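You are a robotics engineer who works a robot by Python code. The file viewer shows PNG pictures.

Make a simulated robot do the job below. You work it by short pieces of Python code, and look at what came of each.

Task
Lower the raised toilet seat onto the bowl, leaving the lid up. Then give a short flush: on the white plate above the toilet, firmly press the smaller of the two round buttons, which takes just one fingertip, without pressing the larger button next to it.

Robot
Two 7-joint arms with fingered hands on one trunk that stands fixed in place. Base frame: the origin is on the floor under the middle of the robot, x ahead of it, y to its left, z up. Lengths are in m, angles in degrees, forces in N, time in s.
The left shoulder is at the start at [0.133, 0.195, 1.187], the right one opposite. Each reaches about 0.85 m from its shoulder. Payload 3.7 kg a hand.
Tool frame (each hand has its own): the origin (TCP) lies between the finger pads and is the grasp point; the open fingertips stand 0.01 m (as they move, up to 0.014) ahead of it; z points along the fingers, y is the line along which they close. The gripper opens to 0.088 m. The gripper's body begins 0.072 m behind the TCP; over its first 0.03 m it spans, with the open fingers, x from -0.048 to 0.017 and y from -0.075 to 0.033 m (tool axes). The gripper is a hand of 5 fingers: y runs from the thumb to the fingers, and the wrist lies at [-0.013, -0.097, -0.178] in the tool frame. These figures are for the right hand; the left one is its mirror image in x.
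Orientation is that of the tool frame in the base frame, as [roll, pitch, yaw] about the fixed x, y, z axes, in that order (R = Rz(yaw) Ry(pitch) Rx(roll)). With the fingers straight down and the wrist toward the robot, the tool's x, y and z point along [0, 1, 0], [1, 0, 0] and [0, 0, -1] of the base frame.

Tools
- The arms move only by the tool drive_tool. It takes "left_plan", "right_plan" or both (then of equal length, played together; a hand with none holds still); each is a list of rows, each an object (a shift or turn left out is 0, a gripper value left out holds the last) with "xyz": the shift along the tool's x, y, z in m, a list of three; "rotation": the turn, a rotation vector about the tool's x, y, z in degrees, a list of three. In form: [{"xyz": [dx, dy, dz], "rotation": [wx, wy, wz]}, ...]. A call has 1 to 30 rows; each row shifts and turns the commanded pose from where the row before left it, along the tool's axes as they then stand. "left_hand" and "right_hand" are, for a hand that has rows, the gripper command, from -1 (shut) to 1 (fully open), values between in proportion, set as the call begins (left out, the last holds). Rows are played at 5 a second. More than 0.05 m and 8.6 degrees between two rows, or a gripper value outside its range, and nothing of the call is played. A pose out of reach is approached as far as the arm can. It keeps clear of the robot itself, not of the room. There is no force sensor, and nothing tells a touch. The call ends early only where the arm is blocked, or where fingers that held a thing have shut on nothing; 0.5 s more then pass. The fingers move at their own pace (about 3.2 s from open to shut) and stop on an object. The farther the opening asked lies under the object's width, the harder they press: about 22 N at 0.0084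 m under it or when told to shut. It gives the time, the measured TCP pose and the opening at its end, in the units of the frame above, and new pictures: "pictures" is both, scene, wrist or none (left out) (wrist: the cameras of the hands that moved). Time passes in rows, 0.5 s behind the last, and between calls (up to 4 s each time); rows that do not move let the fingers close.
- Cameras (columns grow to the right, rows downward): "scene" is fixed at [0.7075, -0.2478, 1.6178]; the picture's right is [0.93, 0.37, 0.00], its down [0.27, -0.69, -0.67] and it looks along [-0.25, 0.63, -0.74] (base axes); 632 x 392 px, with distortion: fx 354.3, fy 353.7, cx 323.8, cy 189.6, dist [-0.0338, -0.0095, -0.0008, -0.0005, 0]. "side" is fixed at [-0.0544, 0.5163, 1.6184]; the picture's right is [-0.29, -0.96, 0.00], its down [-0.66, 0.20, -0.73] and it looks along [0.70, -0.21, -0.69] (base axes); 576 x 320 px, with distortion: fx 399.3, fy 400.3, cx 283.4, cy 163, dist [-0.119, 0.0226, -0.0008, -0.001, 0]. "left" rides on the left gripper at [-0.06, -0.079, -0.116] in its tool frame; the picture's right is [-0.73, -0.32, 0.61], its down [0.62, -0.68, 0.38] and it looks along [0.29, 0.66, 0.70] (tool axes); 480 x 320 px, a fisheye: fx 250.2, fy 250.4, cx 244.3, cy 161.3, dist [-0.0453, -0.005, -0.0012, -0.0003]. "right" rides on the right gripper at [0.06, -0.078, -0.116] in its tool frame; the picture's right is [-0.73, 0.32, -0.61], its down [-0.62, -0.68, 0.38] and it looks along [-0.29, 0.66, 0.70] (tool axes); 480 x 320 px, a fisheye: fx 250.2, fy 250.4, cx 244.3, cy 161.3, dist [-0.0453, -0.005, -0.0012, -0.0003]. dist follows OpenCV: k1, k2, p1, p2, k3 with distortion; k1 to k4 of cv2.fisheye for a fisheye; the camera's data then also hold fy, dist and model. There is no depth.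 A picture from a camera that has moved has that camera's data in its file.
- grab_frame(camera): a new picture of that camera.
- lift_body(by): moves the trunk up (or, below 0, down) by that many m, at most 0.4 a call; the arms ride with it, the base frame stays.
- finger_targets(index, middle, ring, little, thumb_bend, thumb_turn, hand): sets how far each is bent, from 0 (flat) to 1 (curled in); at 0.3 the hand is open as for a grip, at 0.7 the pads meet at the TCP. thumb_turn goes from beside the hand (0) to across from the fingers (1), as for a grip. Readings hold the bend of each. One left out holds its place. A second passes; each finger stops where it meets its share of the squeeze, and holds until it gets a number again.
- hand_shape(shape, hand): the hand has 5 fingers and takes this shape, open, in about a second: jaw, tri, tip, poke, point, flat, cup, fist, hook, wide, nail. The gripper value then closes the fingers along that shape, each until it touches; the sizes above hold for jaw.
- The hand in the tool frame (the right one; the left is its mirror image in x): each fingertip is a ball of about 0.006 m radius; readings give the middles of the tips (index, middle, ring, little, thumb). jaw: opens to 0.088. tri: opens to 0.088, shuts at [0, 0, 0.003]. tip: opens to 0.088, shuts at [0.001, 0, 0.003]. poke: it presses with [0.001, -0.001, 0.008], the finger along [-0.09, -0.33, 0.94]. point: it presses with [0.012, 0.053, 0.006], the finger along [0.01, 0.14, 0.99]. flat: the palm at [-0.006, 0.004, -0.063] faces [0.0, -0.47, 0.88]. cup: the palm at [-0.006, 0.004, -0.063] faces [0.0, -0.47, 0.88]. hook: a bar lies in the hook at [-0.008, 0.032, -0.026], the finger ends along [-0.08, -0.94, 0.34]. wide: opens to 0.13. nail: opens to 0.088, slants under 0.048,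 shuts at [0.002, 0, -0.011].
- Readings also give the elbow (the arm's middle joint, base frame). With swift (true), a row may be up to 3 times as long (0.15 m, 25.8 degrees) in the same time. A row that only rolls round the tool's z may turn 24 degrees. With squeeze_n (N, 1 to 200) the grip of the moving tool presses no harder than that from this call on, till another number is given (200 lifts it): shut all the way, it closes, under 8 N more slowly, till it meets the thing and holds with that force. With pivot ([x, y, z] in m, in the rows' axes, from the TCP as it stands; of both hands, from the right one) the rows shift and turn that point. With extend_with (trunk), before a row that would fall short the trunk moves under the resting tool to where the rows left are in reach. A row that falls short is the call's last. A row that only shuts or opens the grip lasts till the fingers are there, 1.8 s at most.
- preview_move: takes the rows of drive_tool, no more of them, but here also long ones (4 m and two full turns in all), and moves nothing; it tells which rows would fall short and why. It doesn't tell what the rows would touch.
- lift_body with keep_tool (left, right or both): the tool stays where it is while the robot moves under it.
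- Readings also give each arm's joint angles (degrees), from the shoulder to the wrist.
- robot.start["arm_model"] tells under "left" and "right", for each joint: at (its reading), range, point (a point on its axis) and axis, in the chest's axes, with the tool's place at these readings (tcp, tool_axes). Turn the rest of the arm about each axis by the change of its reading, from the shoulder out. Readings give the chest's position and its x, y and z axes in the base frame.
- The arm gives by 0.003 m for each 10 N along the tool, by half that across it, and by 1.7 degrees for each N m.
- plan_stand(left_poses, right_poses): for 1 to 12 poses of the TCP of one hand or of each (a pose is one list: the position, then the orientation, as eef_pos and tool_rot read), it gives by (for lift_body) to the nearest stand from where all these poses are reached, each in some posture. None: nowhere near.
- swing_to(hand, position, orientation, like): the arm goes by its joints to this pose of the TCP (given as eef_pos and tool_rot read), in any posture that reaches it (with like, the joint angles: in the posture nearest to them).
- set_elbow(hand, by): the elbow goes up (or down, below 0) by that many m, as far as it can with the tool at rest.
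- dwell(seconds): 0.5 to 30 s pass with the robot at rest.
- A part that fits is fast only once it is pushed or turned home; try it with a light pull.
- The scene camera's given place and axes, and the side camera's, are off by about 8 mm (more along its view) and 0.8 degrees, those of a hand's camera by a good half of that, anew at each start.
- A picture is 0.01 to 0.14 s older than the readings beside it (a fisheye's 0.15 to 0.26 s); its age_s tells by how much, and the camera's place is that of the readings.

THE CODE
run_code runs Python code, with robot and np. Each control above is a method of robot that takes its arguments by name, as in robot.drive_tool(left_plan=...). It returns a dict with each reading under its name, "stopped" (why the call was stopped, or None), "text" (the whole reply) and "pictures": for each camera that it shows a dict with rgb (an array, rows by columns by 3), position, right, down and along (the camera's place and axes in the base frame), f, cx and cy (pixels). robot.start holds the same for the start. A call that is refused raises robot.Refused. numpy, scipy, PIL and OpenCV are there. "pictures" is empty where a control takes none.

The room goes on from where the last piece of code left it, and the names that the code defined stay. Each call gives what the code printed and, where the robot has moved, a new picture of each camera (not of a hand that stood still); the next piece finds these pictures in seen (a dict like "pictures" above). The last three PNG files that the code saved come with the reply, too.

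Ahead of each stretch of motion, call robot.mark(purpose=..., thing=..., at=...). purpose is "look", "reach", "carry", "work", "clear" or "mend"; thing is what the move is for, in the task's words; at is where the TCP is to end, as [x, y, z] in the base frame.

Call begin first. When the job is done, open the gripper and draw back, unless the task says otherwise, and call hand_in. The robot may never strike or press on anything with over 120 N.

Request:
begin()

```text
The code runs in /workdir/runs/start0.
clock: 0.0
left_eef_pos: [0.4142, 0.4313, 1.1664]
left_tool_rot: [180.0, 0.0, 90.0]
left_opening: 0.0878
left_shape: jaw
left_bend: [0.3, 0.3, 0.3, 0.3, 0.3, 0.97]
left_fingertips: [[-0.0058, 0.0487, 0.0019], [0.0085, 0.0496, 0.0026], [0.0226, 0.0504, -0.0007], [0.0358, 0.0481, -0.0152], [-0.0003, -0.0502, 0.0007]]
left_joint angles: [16.0, 69.9, 51.7, 125.5, 84.0, -109.4, 20.2]
left_elbow: [0.1512, 0.5164, 1.0936]
right_eef_pos: [0.5737, 0.0038, 1.2075]
right_tool_rot: [-180.0, 0.0, 89.9]
right_opening: 0.0878
right_shape: jaw
right_bend: [0.3, 0.3, 0.3, 0.3, 0.3, 0.97]
right_fingertips: [[0.005, 0.0489, 0.0021], [-0.0094, 0.0497, 0.0031], [-0.0227, 0.0497, 0.0007], [-0.0359, 0.0481, -0.016], [-0.0003, -0.0496, 0.0011]]
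right_joint angles: [116.5, 20.8, -66.5, 104.9, -111.8, 108.1, -104.5]
right_elbow: [0.4456, -0.2865, 1.2565]
trunk travel left (down, up): [-0.207, 0.208]
chest position: [0.1133, 0.0004, 1.1925]
chest axes: [[0.9603, -0.0002, -0.2791], [0.0002, 1.0, 0.0], [0.2791, -0.0001, 0.9603]]
at 0 s; pictures: scene, right, left, side
```

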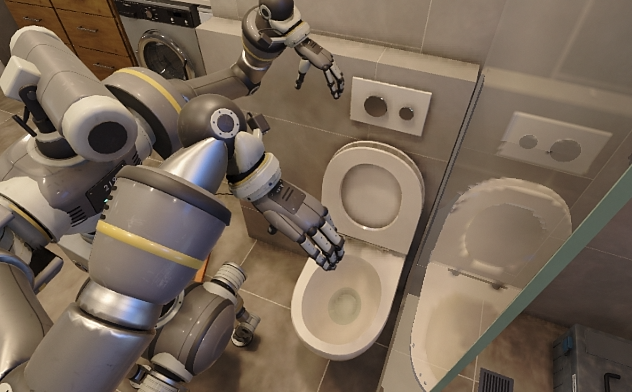

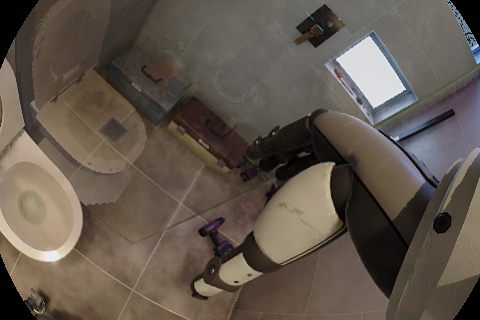

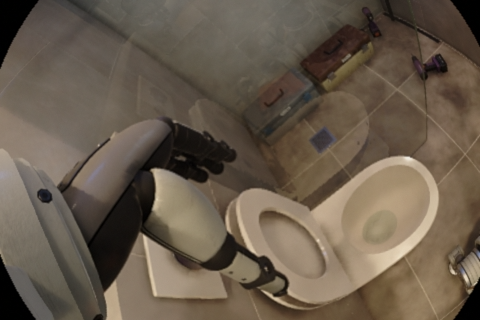

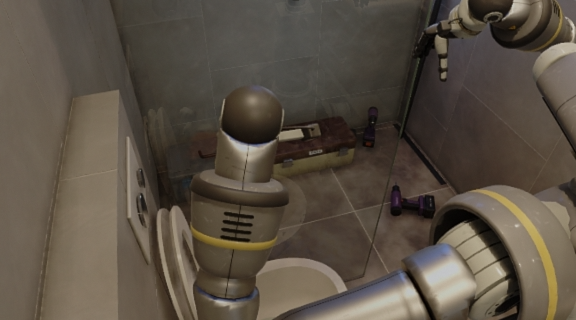

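```python
import numpy as np, cv2, json
from PIL import Image
S=robot.start
for k,v in S.items():
    if k not in('pictures','text'): print(k, v)
P=S['pictures']
for c,p in P.items():
    print(c,{k:v for k,v in p.items() if k!='rgb'})
def save(img,name,box=None,s=3):
    im=Image.fromarray(np.asarray(img).astype(np.uint8))
    if box: im=im.crop(box)
    im=im.resize((int(im.width*s),int(im.height*s)),Image.BICUBIC); im.save(name)
save(P['scene']['rgb'],'a.png',(270,50,490,380),4)
save(P['left']['rgb'],'b.png',None,3)
save(P['side']['rgb'],'c.png',None,2.5)
```

```text
stopped None
clock 0.0
left_eef_pos [0.4142, 0.4313, 1.1664]
left_tool_rot [180.0, 0.0, 90.0]
left_opening 0.0878
left_shape jaw
left_bend [0.3, 0.3, 0.3, 0.3, 0.3, 0.97]
left_fingertips [[-0.0058, 0.0487, 0.0019], [0.0085, 0.0496, 0.0026], [0.0226, 0.0504, -0.0007], [0.0358, 0.0481, -0.0152], [-0.0003, -0.0502, 0.0007]]
left_joint angles [16.0, 69.9, 51.7, 125.5, 84.0, -109.4, 20.2]
left_elbow [0.1512, 0.5164, 1.0936]
right_eef_pos [0.5737, 0.0038, 1.2075]
right_tool_rot [-180.0, 0.0, 89.9]
right_opening 0.0878
right_shape jaw
right_bend [0.3, 0.3, 0.3, 0.3, 0.3, 0.97]
right_fingertips [[0.005, 0.0489, 0.0021], [-0.0094, 0.0497, 0.0031], [-0.0227, 0.0497, 0.0007], [-0.0359, 0.0481, -0.016], [-0.0003, -0.0496, 0.0011]]
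right_joint angles [116.5, 20.8, -66.5, 104.9, -111.8, 108.1, -104.5]
right_elbow [0.4456, -0.2865, 1.2565]
trunk travel left (down, up) [-0.207, 0.208]
chest position [0.1133, 0.0004, 1.1925]
chest axes [[0.9603, -0.0002, -0.2791], [0.0002, 1.0, 0.0], [0.2791, -0.0001, 0.9603]]
arm_model {'left': {'at': [16.04, 69.85, 51.73, 125.54, 83.97, -109.45, 20.2], 'range': [[-66.0, 170.0], [-23.0, 147.0], [-147.0, 147.0], [2.0, 144.0], [-164.0, 164.0], [-115.0, 115.0], [-172.0, 172.0]], 'point': [[0.02, 0.125, 0.0], [0.02, 0.195, 0.0], [0.0295, 0.2887, -0.033], [0.0634, 0.5155, -0.0838], [0.0985, 0.5112, 0.0127], [0.1535, 0.4431, 0.2024], [0.1975, 0.4431, 0.1695]], 'axis': [[0.0, -1.0, 0.0], [0.9611, 0.0, 0.2763], [-0.0952, -0.9388, 0.331], [0.9152, -0.2133, -0.3419], [-0.2633, 0.3257, -0.908], [-0.2073, -0.9384, -0.2765], [-0.8007, 0.0004, 0.599]], 'slides': [False, False, False, False, False, False, False], 'tcp': [0.2961, 0.4305, 0.0587], 'tool_axes': [[0.0005, 1.0, 0.0], [0.9603, -0.0005, 0.279], [0.279, -0.0001, -0.9603]]}, 'right': {'at': [116.47, 20.75, -66.53, 104.89, -111.76, 108.11, -104.54], 'range': [[-66.0, 170.0], [-23.0, 147.0], [-147.0, 147.0], [2.0, 144.0], [-164.0, 164.0], [-115.0, 115.0], [-172.0, 172.0]], 'point': [[0.02, -0.125, 0.0], [0.02, -0.195, 0.0], [0.1036, -0.2304, 0.0416], [0.302, -0.2872, 0.1538], [0.3168, -0.2004, 0.2068], [0.2947, -0.0082, 0.2857], [0.3388, -0.0083, 0.2527]], 'axis': [[0.0, -1.0, 0.0], [0.4458, 0.0, -0.8952], [0.8371, -0.3544, 0.4168], [-0.5352, -0.3725, 0.7582], [-0.1055, 0.92, 0.3775], [-0.5799, 0.2515, -0.7749], [0.8006, -0.0002, -0.5992]], 'slides': [False, False, False, False, False, False, False], 'tcp': [0.4373, 0.0043, 0.1419], 'tool_axes': [[0.0004, 1.0, 0.0003], [0.9604, -0.0005, 0.2787], [0.2787, 0.0001, -0.9604]]}}
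scene {'position': array([ 0.7075, -0.2478,  1.6178]), 'right': array([0.9291, 0.3699, 0.    ]), 'down': array([ 0.2736, -0.6872, -0.673 ]), 'along': array([-0.249 ,  0.6253, -0.7396]), 'f': 354.3, 'cx': 323.8, 'cy': 189.6, 'fy': 353.7, 'dist': array([-0.0338, -0.0095, -0.0008, -0.0005,  0.    ]), 'model': 'radial', 'age_s': 0.025}
right {'position': array([0.4955, 0.0649, 1.3224]), 'right': array([ 0.3239, -0.7258,  0.607 ]), 'down': array([-0.6823, -0.6236, -0.3815]), 'along': array([ 0.6554, -0.2906, -0.6971]), 'f': 250.2, 'cx': 244.3, 'cy': 161.3, 'fy': 250.4, 'dist': array([-0.0453, -0.005 , -0.0012, -0.0003]), 'model': 'fisheye', 'age_s': 0.201}
left {'position': array([0.3377, 0.3708, 1.2833]), 'right': array([-0.3254, -0.725 , -0.6069]), 'down': array([-0.6795,  0.6257, -0.3832]), 'along': array([ 0.6576,  0.2877, -0.6962]), 'f': 250.2, 'cx': 244.3, 'cy': 161.3, 'fy': 250.4, 'dist': array([-0.0453, -0.005 , -0.0012, -0.0003]), 'model': 'fisheye', 'age_s': 0.154}
side {'position': array([-0.0544,  0.5163,  1.6184]), 'right': array([-0.2886, -0.9575,  0.    ]), 'down': array([-0.6566,  0.1979, -0.7278]), 'along': array([ 0.6968, -0.21  , -0.6858]), 'f': 399.3, 'cx': 283.4, 'cy': 163.0, 'fy': 400.3, 'dist': array([-0.119 ,  0.0226, -0.0008, -0.001 ,  0.    ]), 'model': 'radial', 'age_s': 0.022}
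at 0 s; pictures: a.png, b.png, c.png
```

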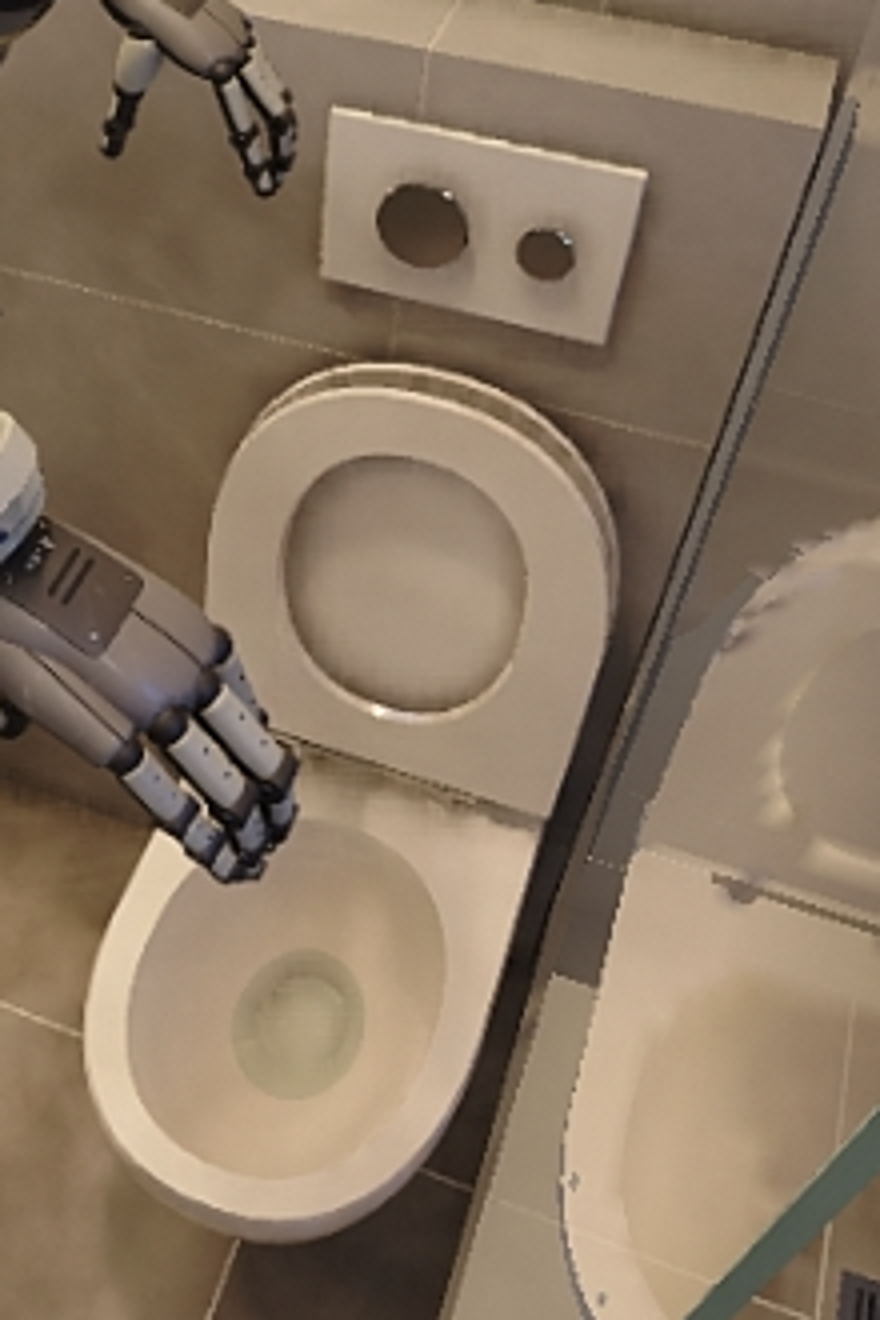

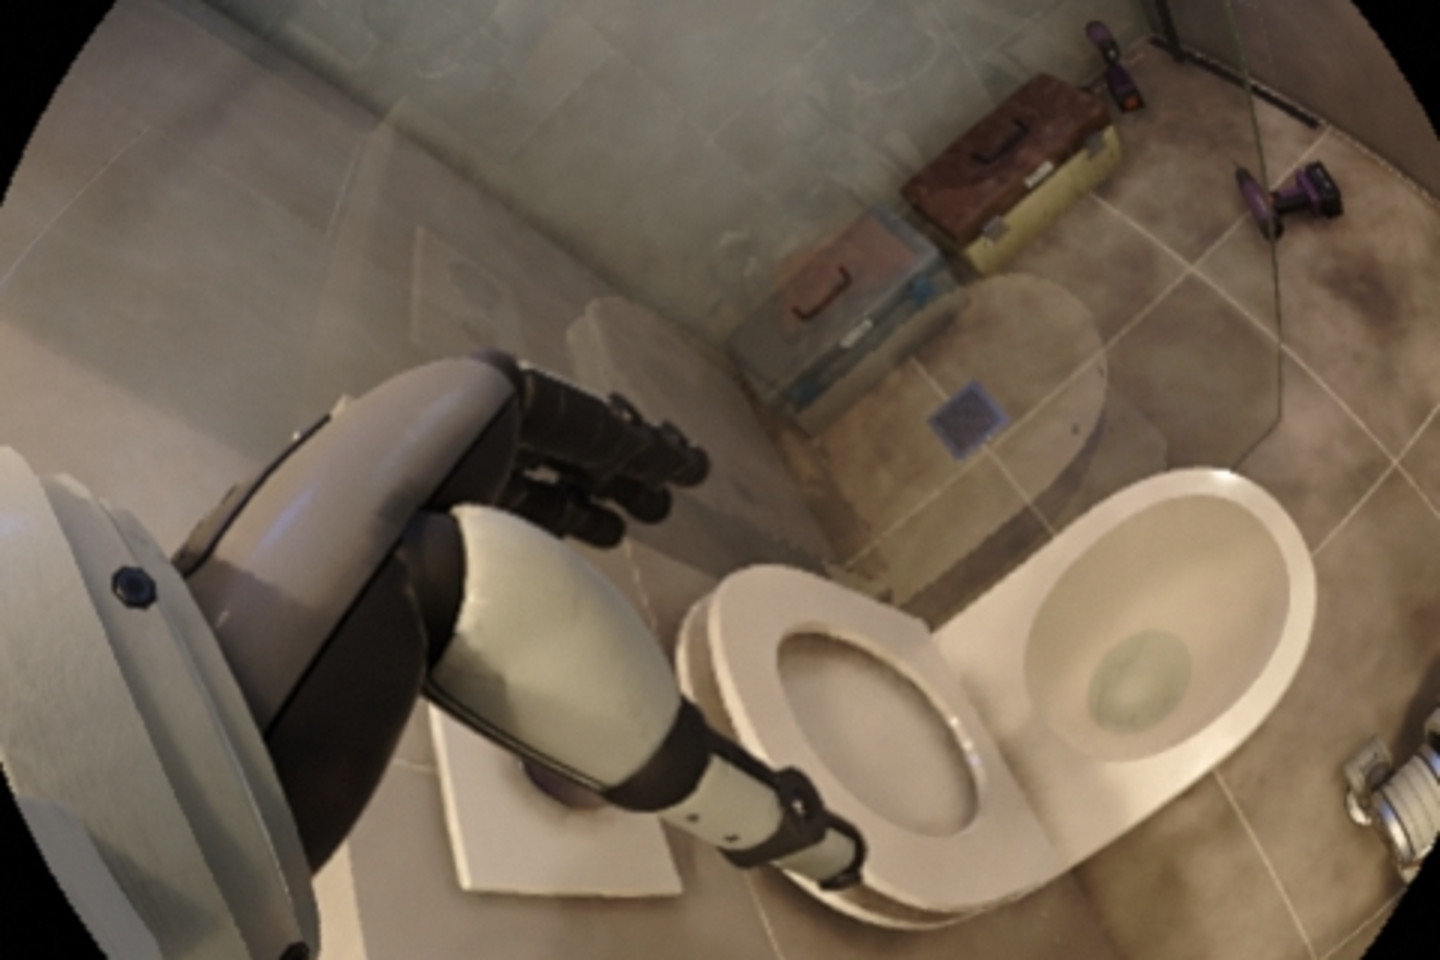

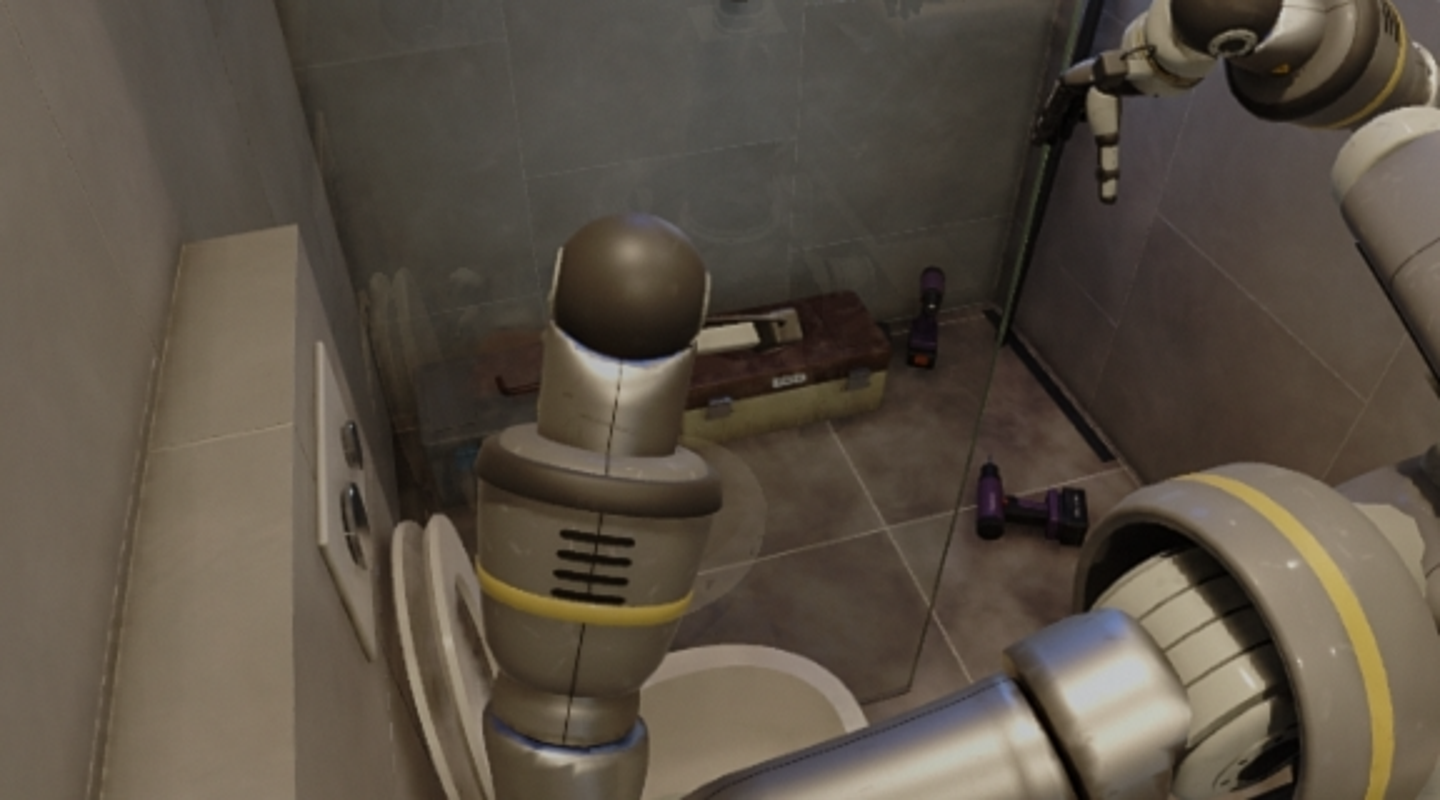

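```python
from scipy.spatial.transform import Rotation as Rot
from scipy.optimize import least_squares
def camR(p): 
    R=np.array([p['right'],p['down'],p['along']],float).T
    u,s,vt=np.linalg.svd(R); return u@vt
def Kof(p): return np.array([[p['f'],0,p['cx']],[0,p['fy'],p['cy']],[0,0,1.]])
def ray(p,uv):
    uv=np.array(uv,float).reshape(-1,1,2)
    if p['model']=='fisheye': n=cv2.fisheye.undistortPoints(uv,Kof(p),np.array(p['dist'],float))
    else: n=cv2.undistortPoints(uv,Kof(p),np.array(p['dist'],float))
    n=n.reshape(-1,2); d=np.c_[n,np.ones(len(n))]@camR(p).T
    d/=np.linalg.norm(d,axis=1)[:,None]
    return d if len(d)>1 else d[0]
def proj(p,X):
    X=np.array(X,float).reshape(-1,3); c=(X-p['position'])@camR(p)
    if p['model']=='fisheye':
        r=np.hypot(c[:,0],c[:,1]); th=np.arctan2(r,c[:,2]); k=p['dist']
        td=th*(1+k[0]*th**2+k[1]*th**4+k[2]*th**6+k[3]*th**8)
        uv=np.c_[p['f']*td*c[:,0]/r+p['cx'],p['fy']*td*c[:,1]/r+p['cy']]
    else:
        uv=cv2.projectPoints(c,np.zeros(3),np.zeros(3),Kof(p),np.array(p['dist'],float))[0].reshape(-1,2)
    return uv if len(uv)>1 else uv[0]
def tri(obs):
    A=np.zeros((3,3));b=np.zeros(3)
    for p,uv in obs:
        d=ray(p,uv);M=np.eye(3)-np.outer(d,d);A+=M;b+=M@p['position']
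    X=np.linalg.solve(A,b)
    return X,[np.round(proj(p,X)-uv,1) for p,uv in obs]
def onplane(p,uv,ax,val):
    d=ray(p,uv);t=(val-p['position'][ax])/d[ax];return p['position']+t*d
def grid(img,name,box,s=8,step=10,marks=None):
    im=Image.fromarray(np.asarray(img).astype(np.uint8)).crop(box)
    im=np.array(im.resize((int(im.width*s),int(im.height*s)),Image.BICUBIC))
    for x in range((box[0]//step+1)*step,box[2],step):
        X=int((x-box[0]+.5)*s); cv2.line(im,(X,0),(X,8),(0,255,0),1); cv2.putText(im,str(x),(X-12,20),0,.4,(0,255,0),1)
        for y in range((box[1]//step+1)*step,box[3],step):
            Y=int((y-box[1]+.5)*s); cv2.circle(im,(X,Y),1,(0,255,0),-1)
    for y in range((box[1]//step+1)*step,box[3],step):
        Y=int((y-box[1]+.5)*s); cv2.putText(im,str(y),(0,Y+4),0,.4,(0,255,0),1)
    if marks is not None:
        for pts,col in marks:
            for u,v in np.array(pts).reshape(-1,2):
                if np.isfinite(u) and abs(u)<5000 and abs(v)<5000: cv2.circle(im,(int((u-box[0]+.5)*s),int((v-box[1]+.5)*s)),2,col,-1)
    Image.fromarray(im).save(name)
def avg(cam,n=6):
    fr=[robot.grab_frame(camera=cam)['pictures'][cam] for i in range(n)]
    p=dict(fr[-1]); p['rgb']=np.mean([f['rgb'].astype(float) for f in fr],0); return p
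P0={c:avg(c) for c in ['scene','side','left','right']}
grid(P0['scene']['rgb'],'a.png',(310,60,450,200),8)
grid(P0['side']['rgb'],'b.png',(100,120,230,320),6)
grid(P0['left']['rgb'],'c.png',(130,170,370,320),6)
```

```text
at 0 s; pictures: a.png, b.png, c.png
```

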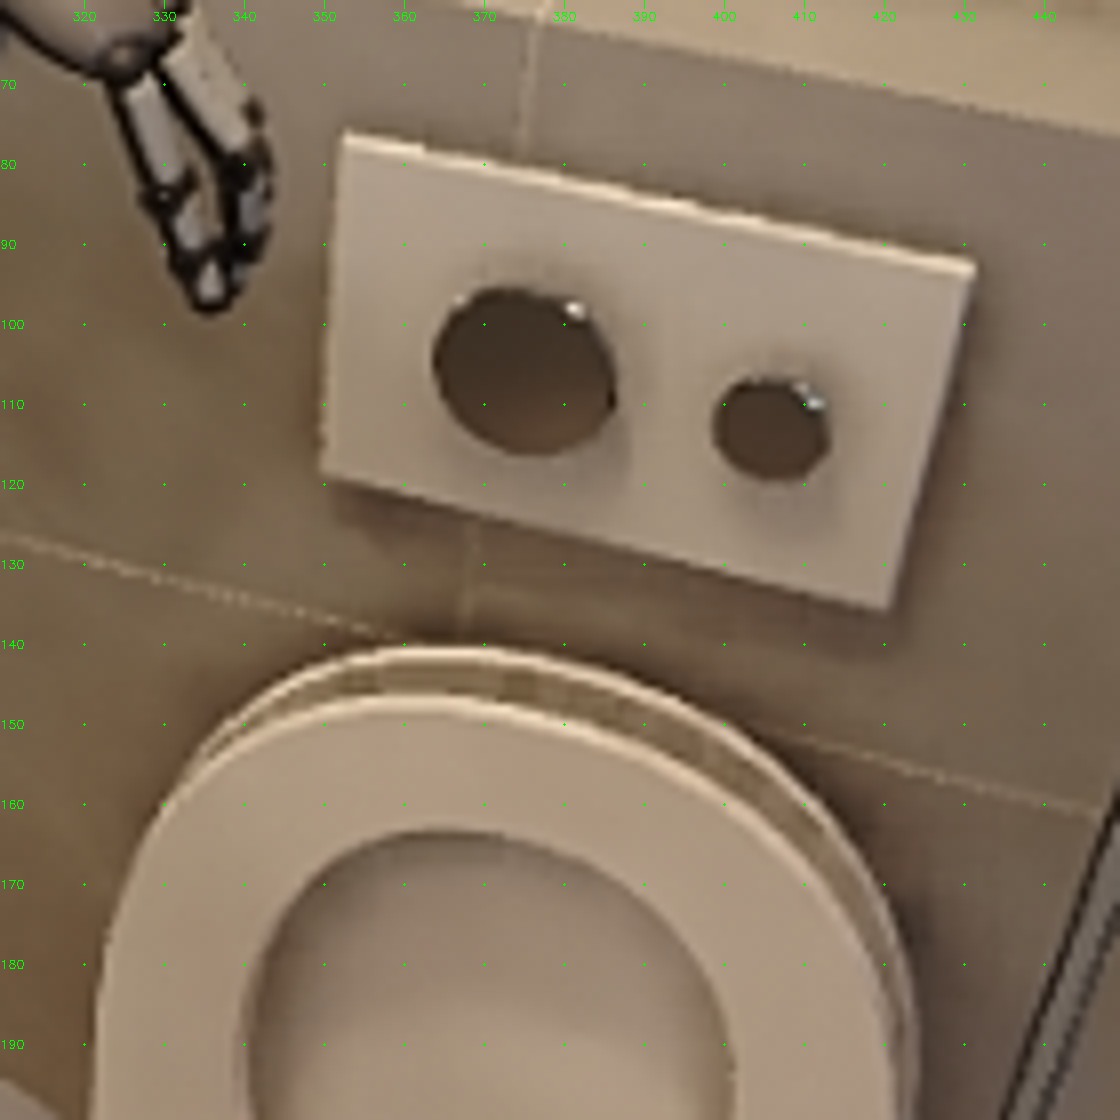

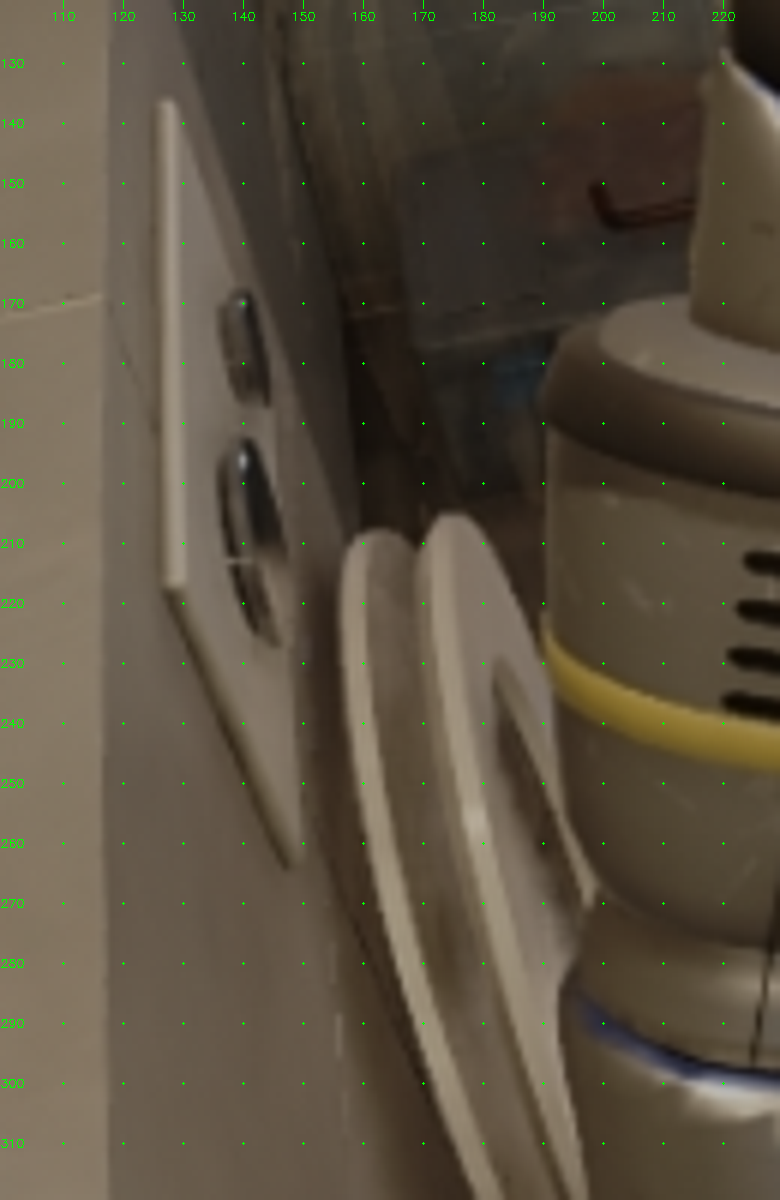

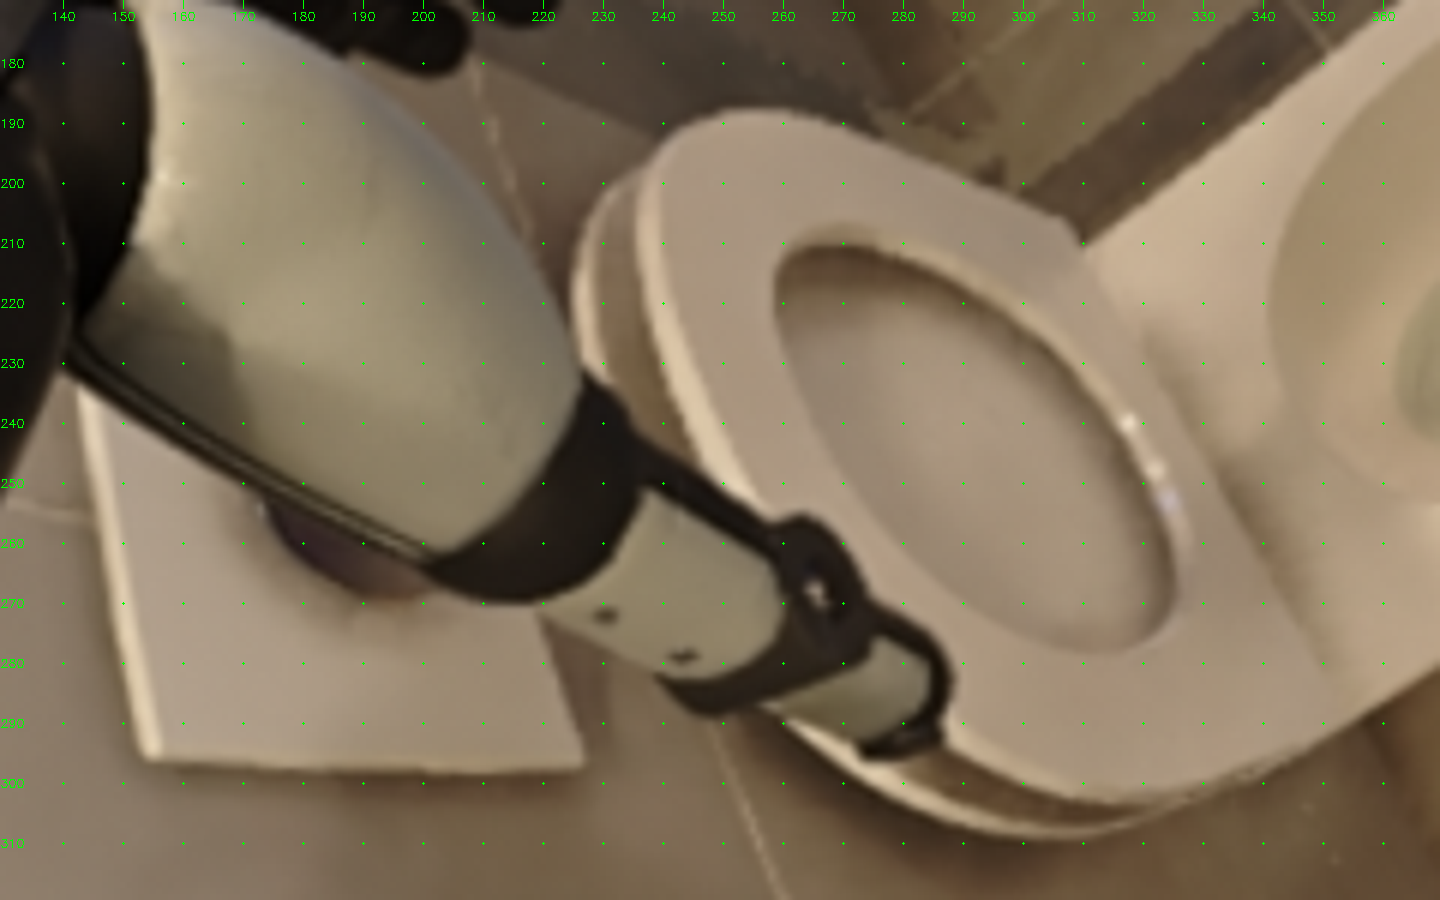

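```python
sc,sd,lf,rt=P0['scene'],P0['side'],P0['left'],P0['right']
print('TL',tri([(sc,(352.3,77.8)),(sd,(130.3,217.2)),(lf,(156.5,294.3))]))
print('TL ss',tri([(sc,(352.3,77.8)),(sd,(130.3,217.2))]))
print('TL sl',tri([(sc,(352.3,77.8)),(lf,(156.5,294.3))]))
print('BL',tri([(sc,(349.5,118.2)),(sd,(150,263.5)),(lf,(226.7,296.5))]))
print('TR',tri([(sc,(431.2,94)),(sd,(128.7,136))]))
print('small',tri([(sc,(405.8,113)),(sd,(141.5,177.5))]))
print('big',tri([(sc,(375,106)),(sd,(143,210))]))
print('water',tri([(sc,(344.5,306)),(lf,(380,227)),(rt,(31,207))]))
grid(P0['scene']['rgb'],'a.png',(280,130,440,370),6)
grid(P0['left']['rgb'],'b.png',(280,130,480,320),6)
grid(P0['right']['rgb'],'c.png',(0,40,160,280),6)
```

```text
TL (array([0.43979935, 0.64889018, 1.08217733]), [array([ 0.1, -1.5]), array([-1.2, -1.5]), array([5. , 0.5])])
TL ss (array([0.43995618, 0.64800657, 1.07772652]), [array([-0.,  0.]), array([-0., -0.])])
TL sl (array([0.44088335, 0.65019764, 1.08290629]), [array([ 0.6, -1.9]), array([3.9, 0. ])])
BL (array([0.43954253, 0.64989207, 0.93605278]), [array([ 0.3, -0.8]), array([-1.5, -1.2]), array([3.5, 0.4])])
TR (array([0.66911371, 0.64620608, 1.08009574]), [array([ 0.1, -0.1]), array([0.2, 0.2])])
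small (array([0.61218814, 0.63850732, 1.00665166]), [array([ 0., -0.]), array([0., 0.])])
big (array([0.51830365, 0.63994485, 1.00545889]), [array([-0.1,  0.1]), array([-0.1, -0.1])])
water (array([0.55174661, 0.3883704 , 0.18187626]), [array([ 0.6, -2.1]), array([1.2, 1.5]), array([ 2.2, -0.3])])
at 0 s; pictures: a.png, b.png, c.png
```

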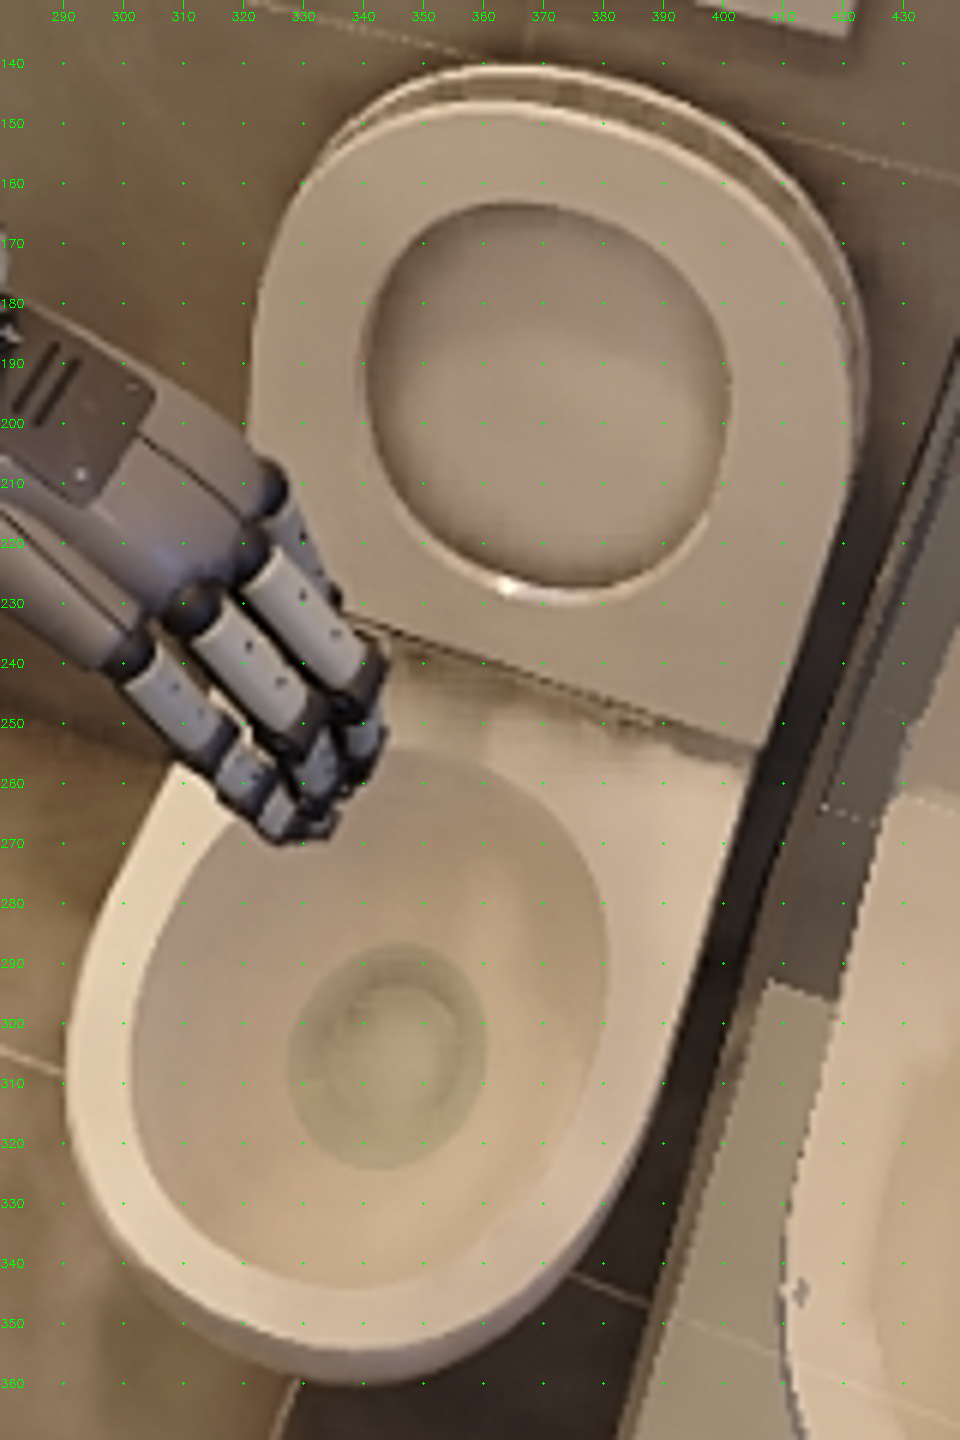

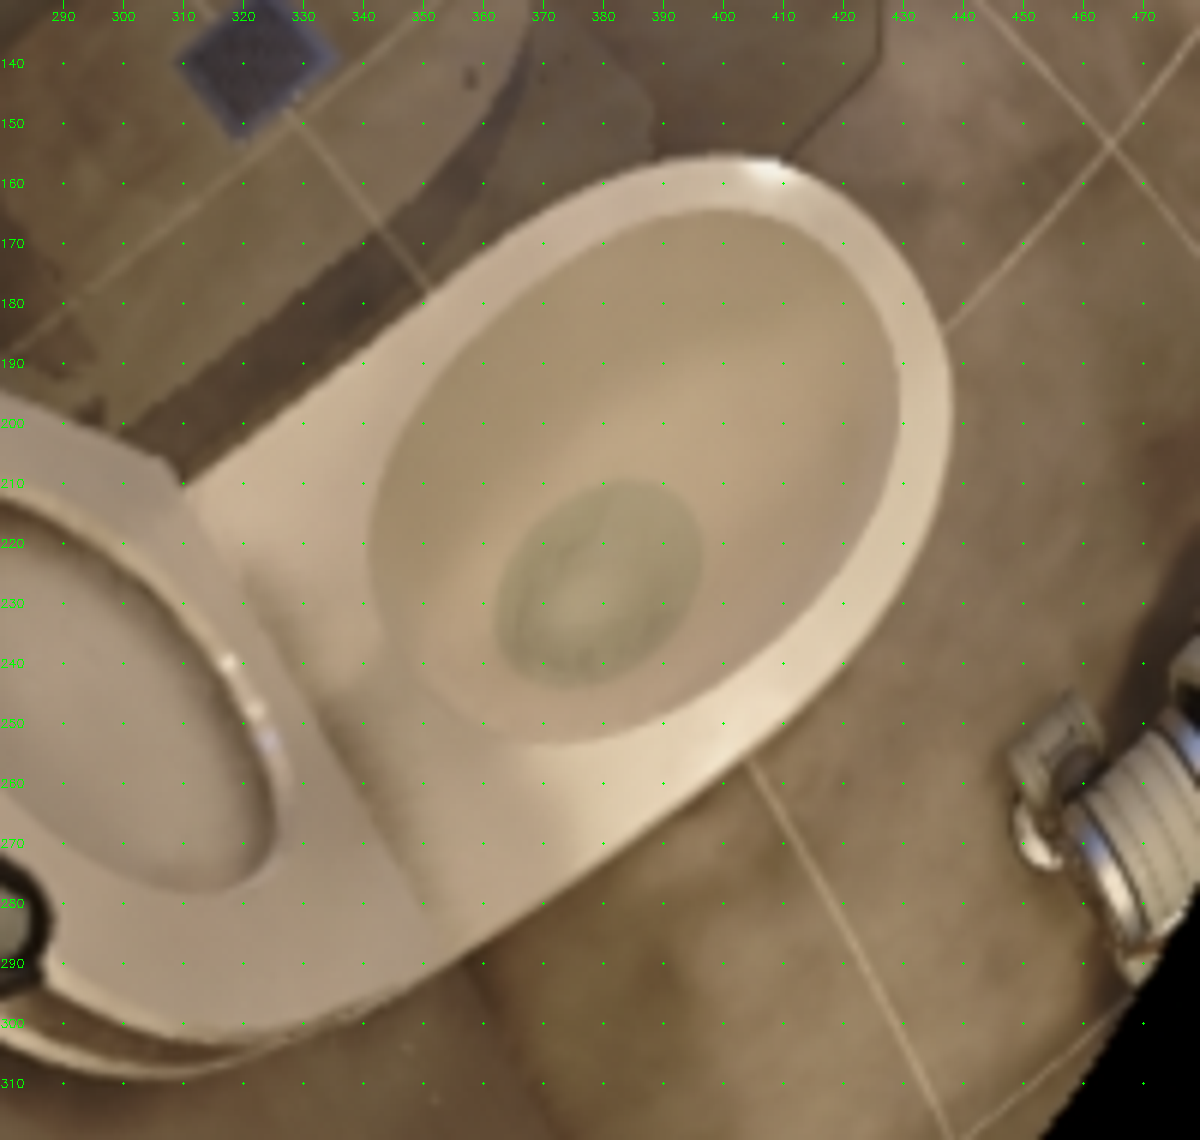

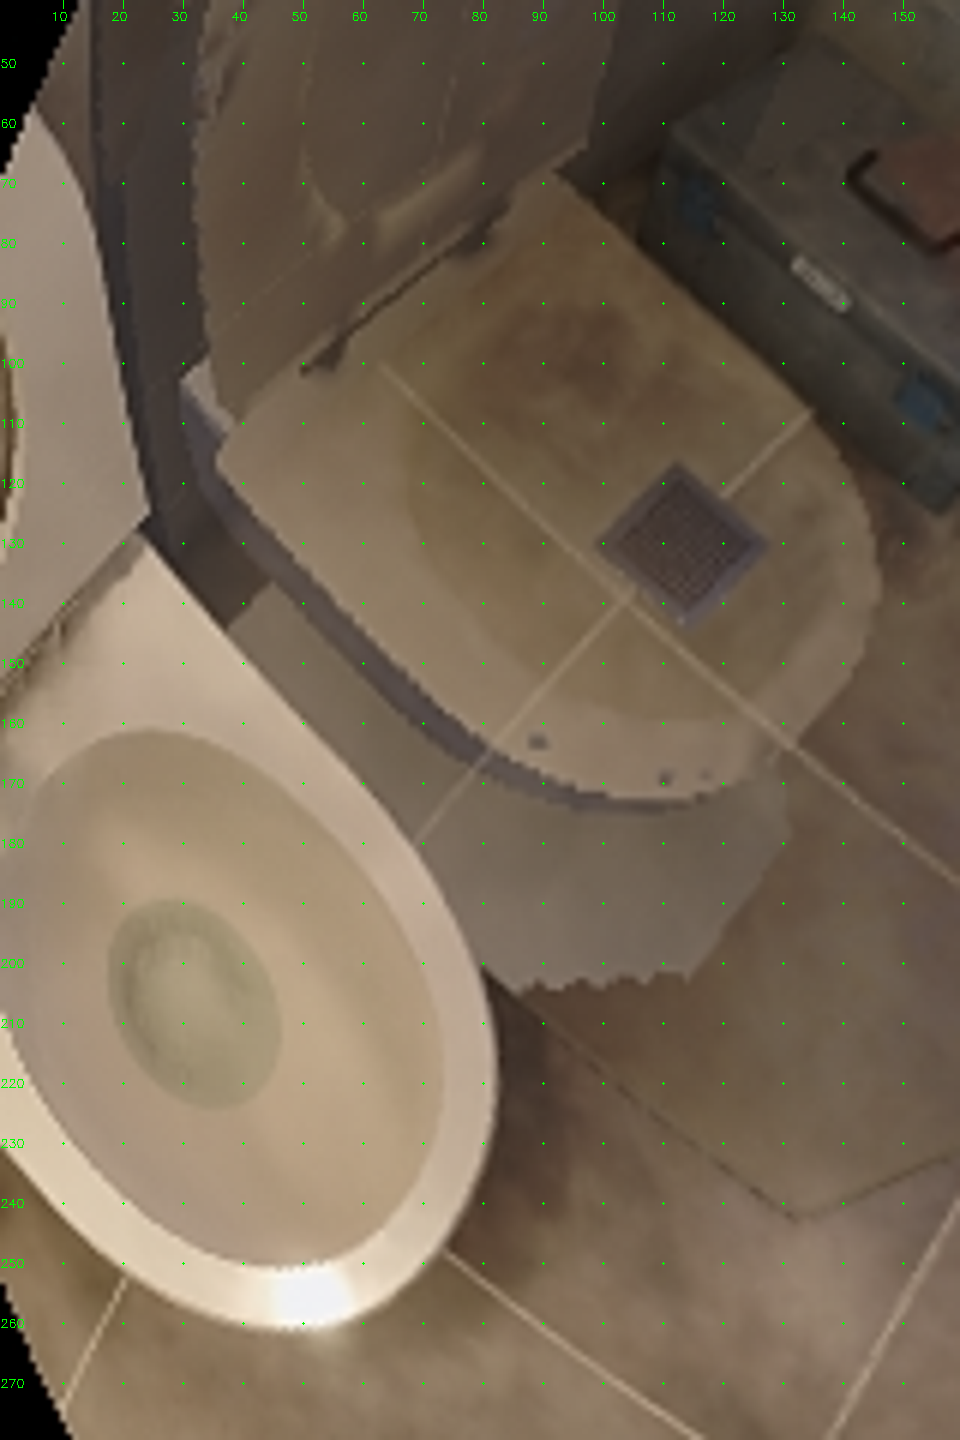

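```python
def Rof(r): return Rot.from_euler('xyz',r,degrees=True).as_matrix()
def tips(st,h): return np.array(st[h+'_eef_pos'])+np.array(st[h+'_fingertips'])@Rof(st[h+'_tool_rot']).T
TL,TR=tips(S,'left'),tips(S,'right')
def bright(a,g=0.6): return 255*(np.clip(a,0,255)/255)**g
def tile(names,out):
    ims=[Image.open(n) for n in names]; W=sum(i.width for i in ims);H=max(i.height for i in ims)
    o=Image.new('RGB',(W,H));x=0
    for i in ims:o.paste(i,(x,0));x+=i.width
    o.save(out)
import os
grid(bright(sc['rgb']),'/tmp/1.png',(285,50,355,110),10,marks=[(proj(sc,TL),(255,0,0))])
grid(bright(sc['rgb']),'/tmp/2.png',(290,220,360,280),10,marks=[(proj(sc,TR),(255,0,0))])
tile(['/tmp/1.png','/tmp/2.png'],'a.png')
grid(bright(sd['rgb']),'/tmp/1.png',(400,20,470,95),10,marks=[(proj(sd,TR),(255,0,0))])
grid(bright(lf['rgb']),'/tmp/2.png',(175,125,245,195),10,marks=[(proj(lf,TL),(255,0,0))])
tile(['/tmp/1.png','/tmp/2.png'],'b.png')
grid(bright(lf['rgb']),'/tmp/1.png',(250,255,300,310),10,marks=[(proj(lf,TL),(255,0,0))])
grid(bright(rt['rgb']),'/tmp/2.png',(225,130,285,200),8,marks=[(proj(rt,TR),(255,0,0))])
grid(bright(rt['rgb']),'/tmp/3.png',(180,255,230,310),10,marks=[(proj(rt,TR),(255,0,0))])
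tile(['/tmp/1.png','/tmp/2.png','/tmp/3.png'],'c.png')
print(proj(sc,TL),proj(sc,TR),proj(sd,TR),proj(lf,TL),proj(rt,TR))
```

```text
[[333.22401513  92.61927684]
 [335.7361809   89.82797698]
 [338.17233684  85.63710624]
 [339.36270748  77.18832283]
 [295.31545     82.57541518]] [[335.44905362 246.27091232]
 [332.24088364 255.21699535]
 [328.68507896 262.28165061]
 [323.85901508 263.49617413]
 [269.78706406 227.18066298]] [[414.98145255  51.93426366]
 [420.27916905  51.42254286]
 [425.61542877  49.76301027]
 [432.74675058  42.574683  ]
 [442.21886645  73.69084688]] [[232.83343463 153.94060537]
 [219.46596449 165.70568438]
 [203.53952028 174.84496934]
 [178.78467867 180.93337489]
 [281.12197538 285.97758545]] [[259.35529763 151.57329895]
 [272.35060716 163.67887704]
 [286.38019179 173.32957188]
 [313.46017024 177.67781848]
 [212.29707374 282.43995988]]
at 0 s; pictures: 2.png, 3.png, c.png
```

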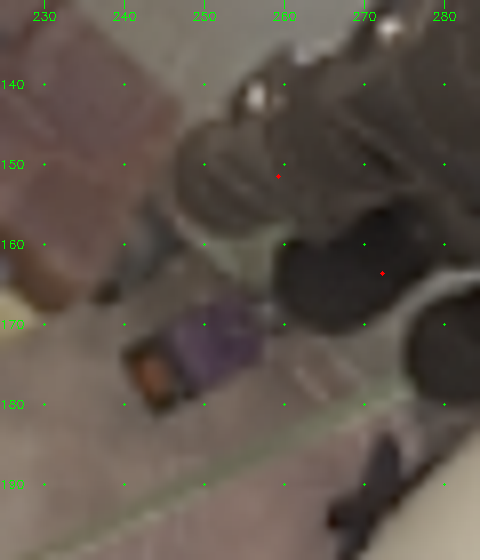

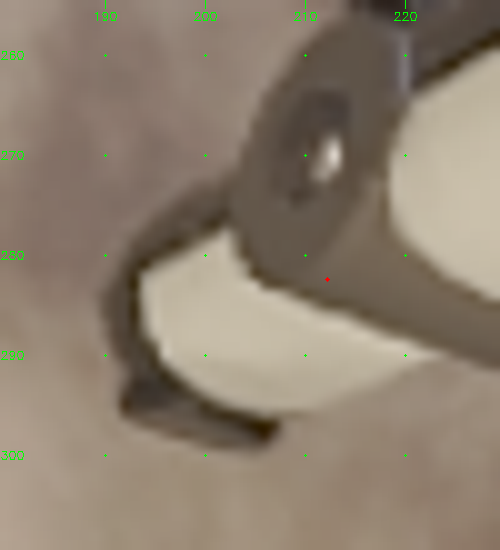

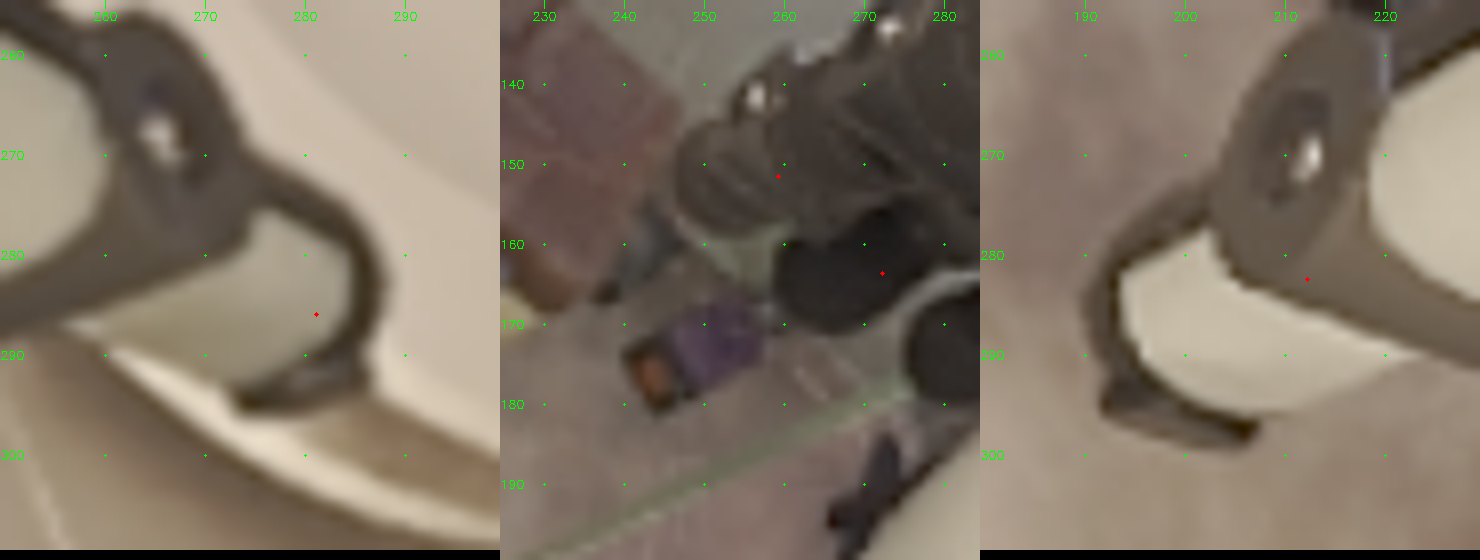

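View /workdir/runs/start0/a.png

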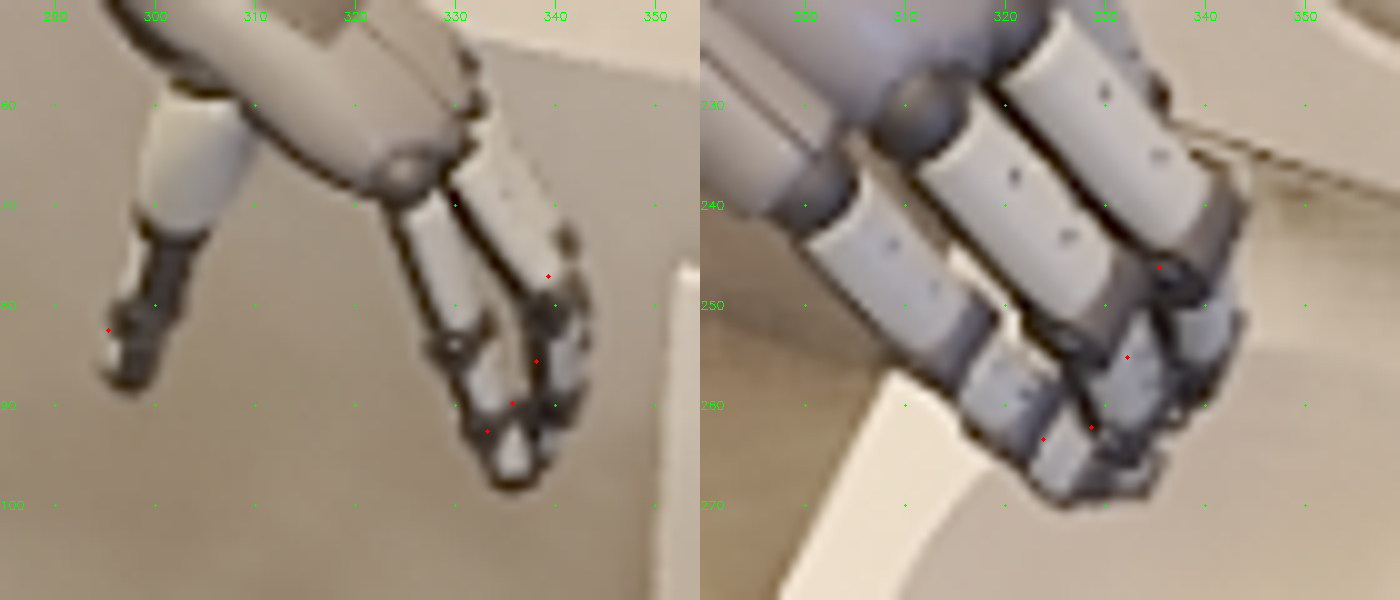

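View /workdir/runs/start0/b.png

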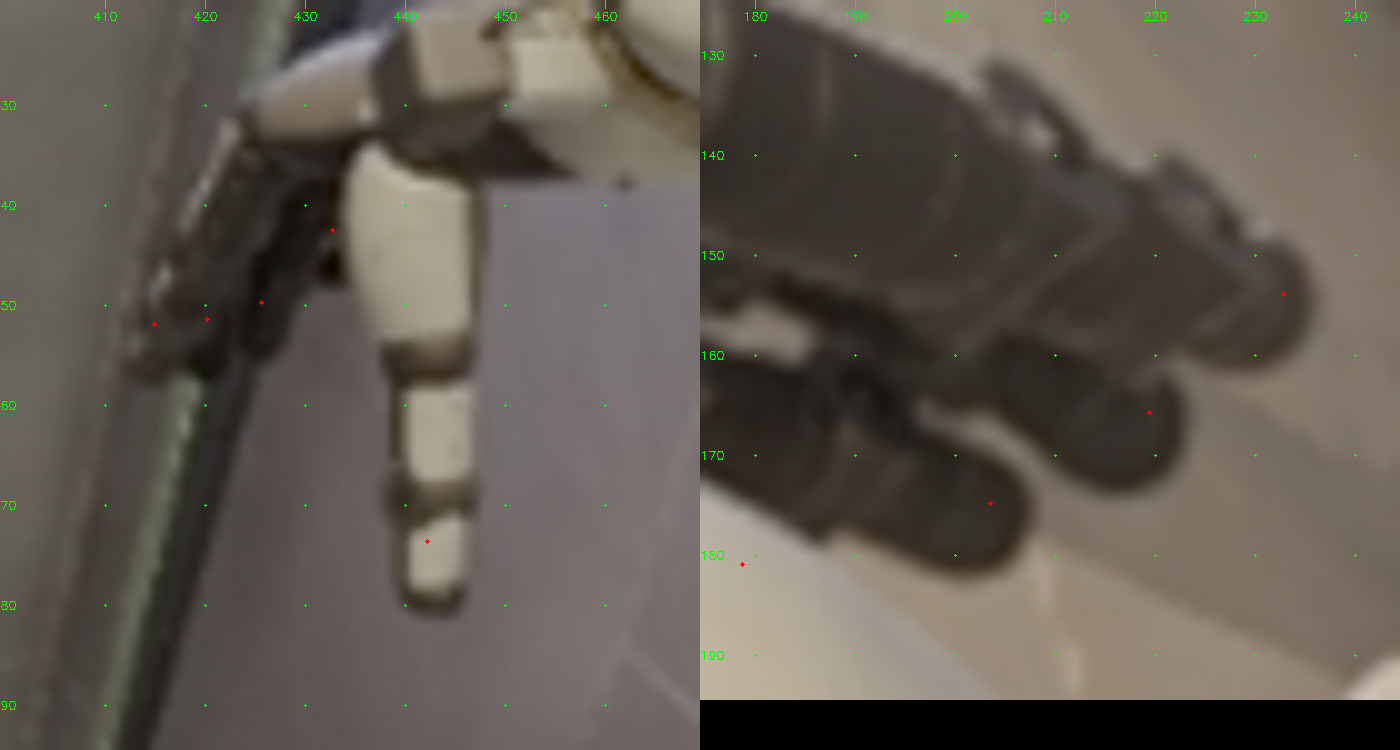

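```python
grid(bright(sd['rgb']),'a.png',(240,130,470,320),6)
grid(bright(rt['rgb']),'b.png',(60,90,280,320),5)
grid(bright(lf['rgb']),'c.png',(280,0,480,200),6)
```

```text
at 0 s; pictures: a.png, b.png, c.png
```

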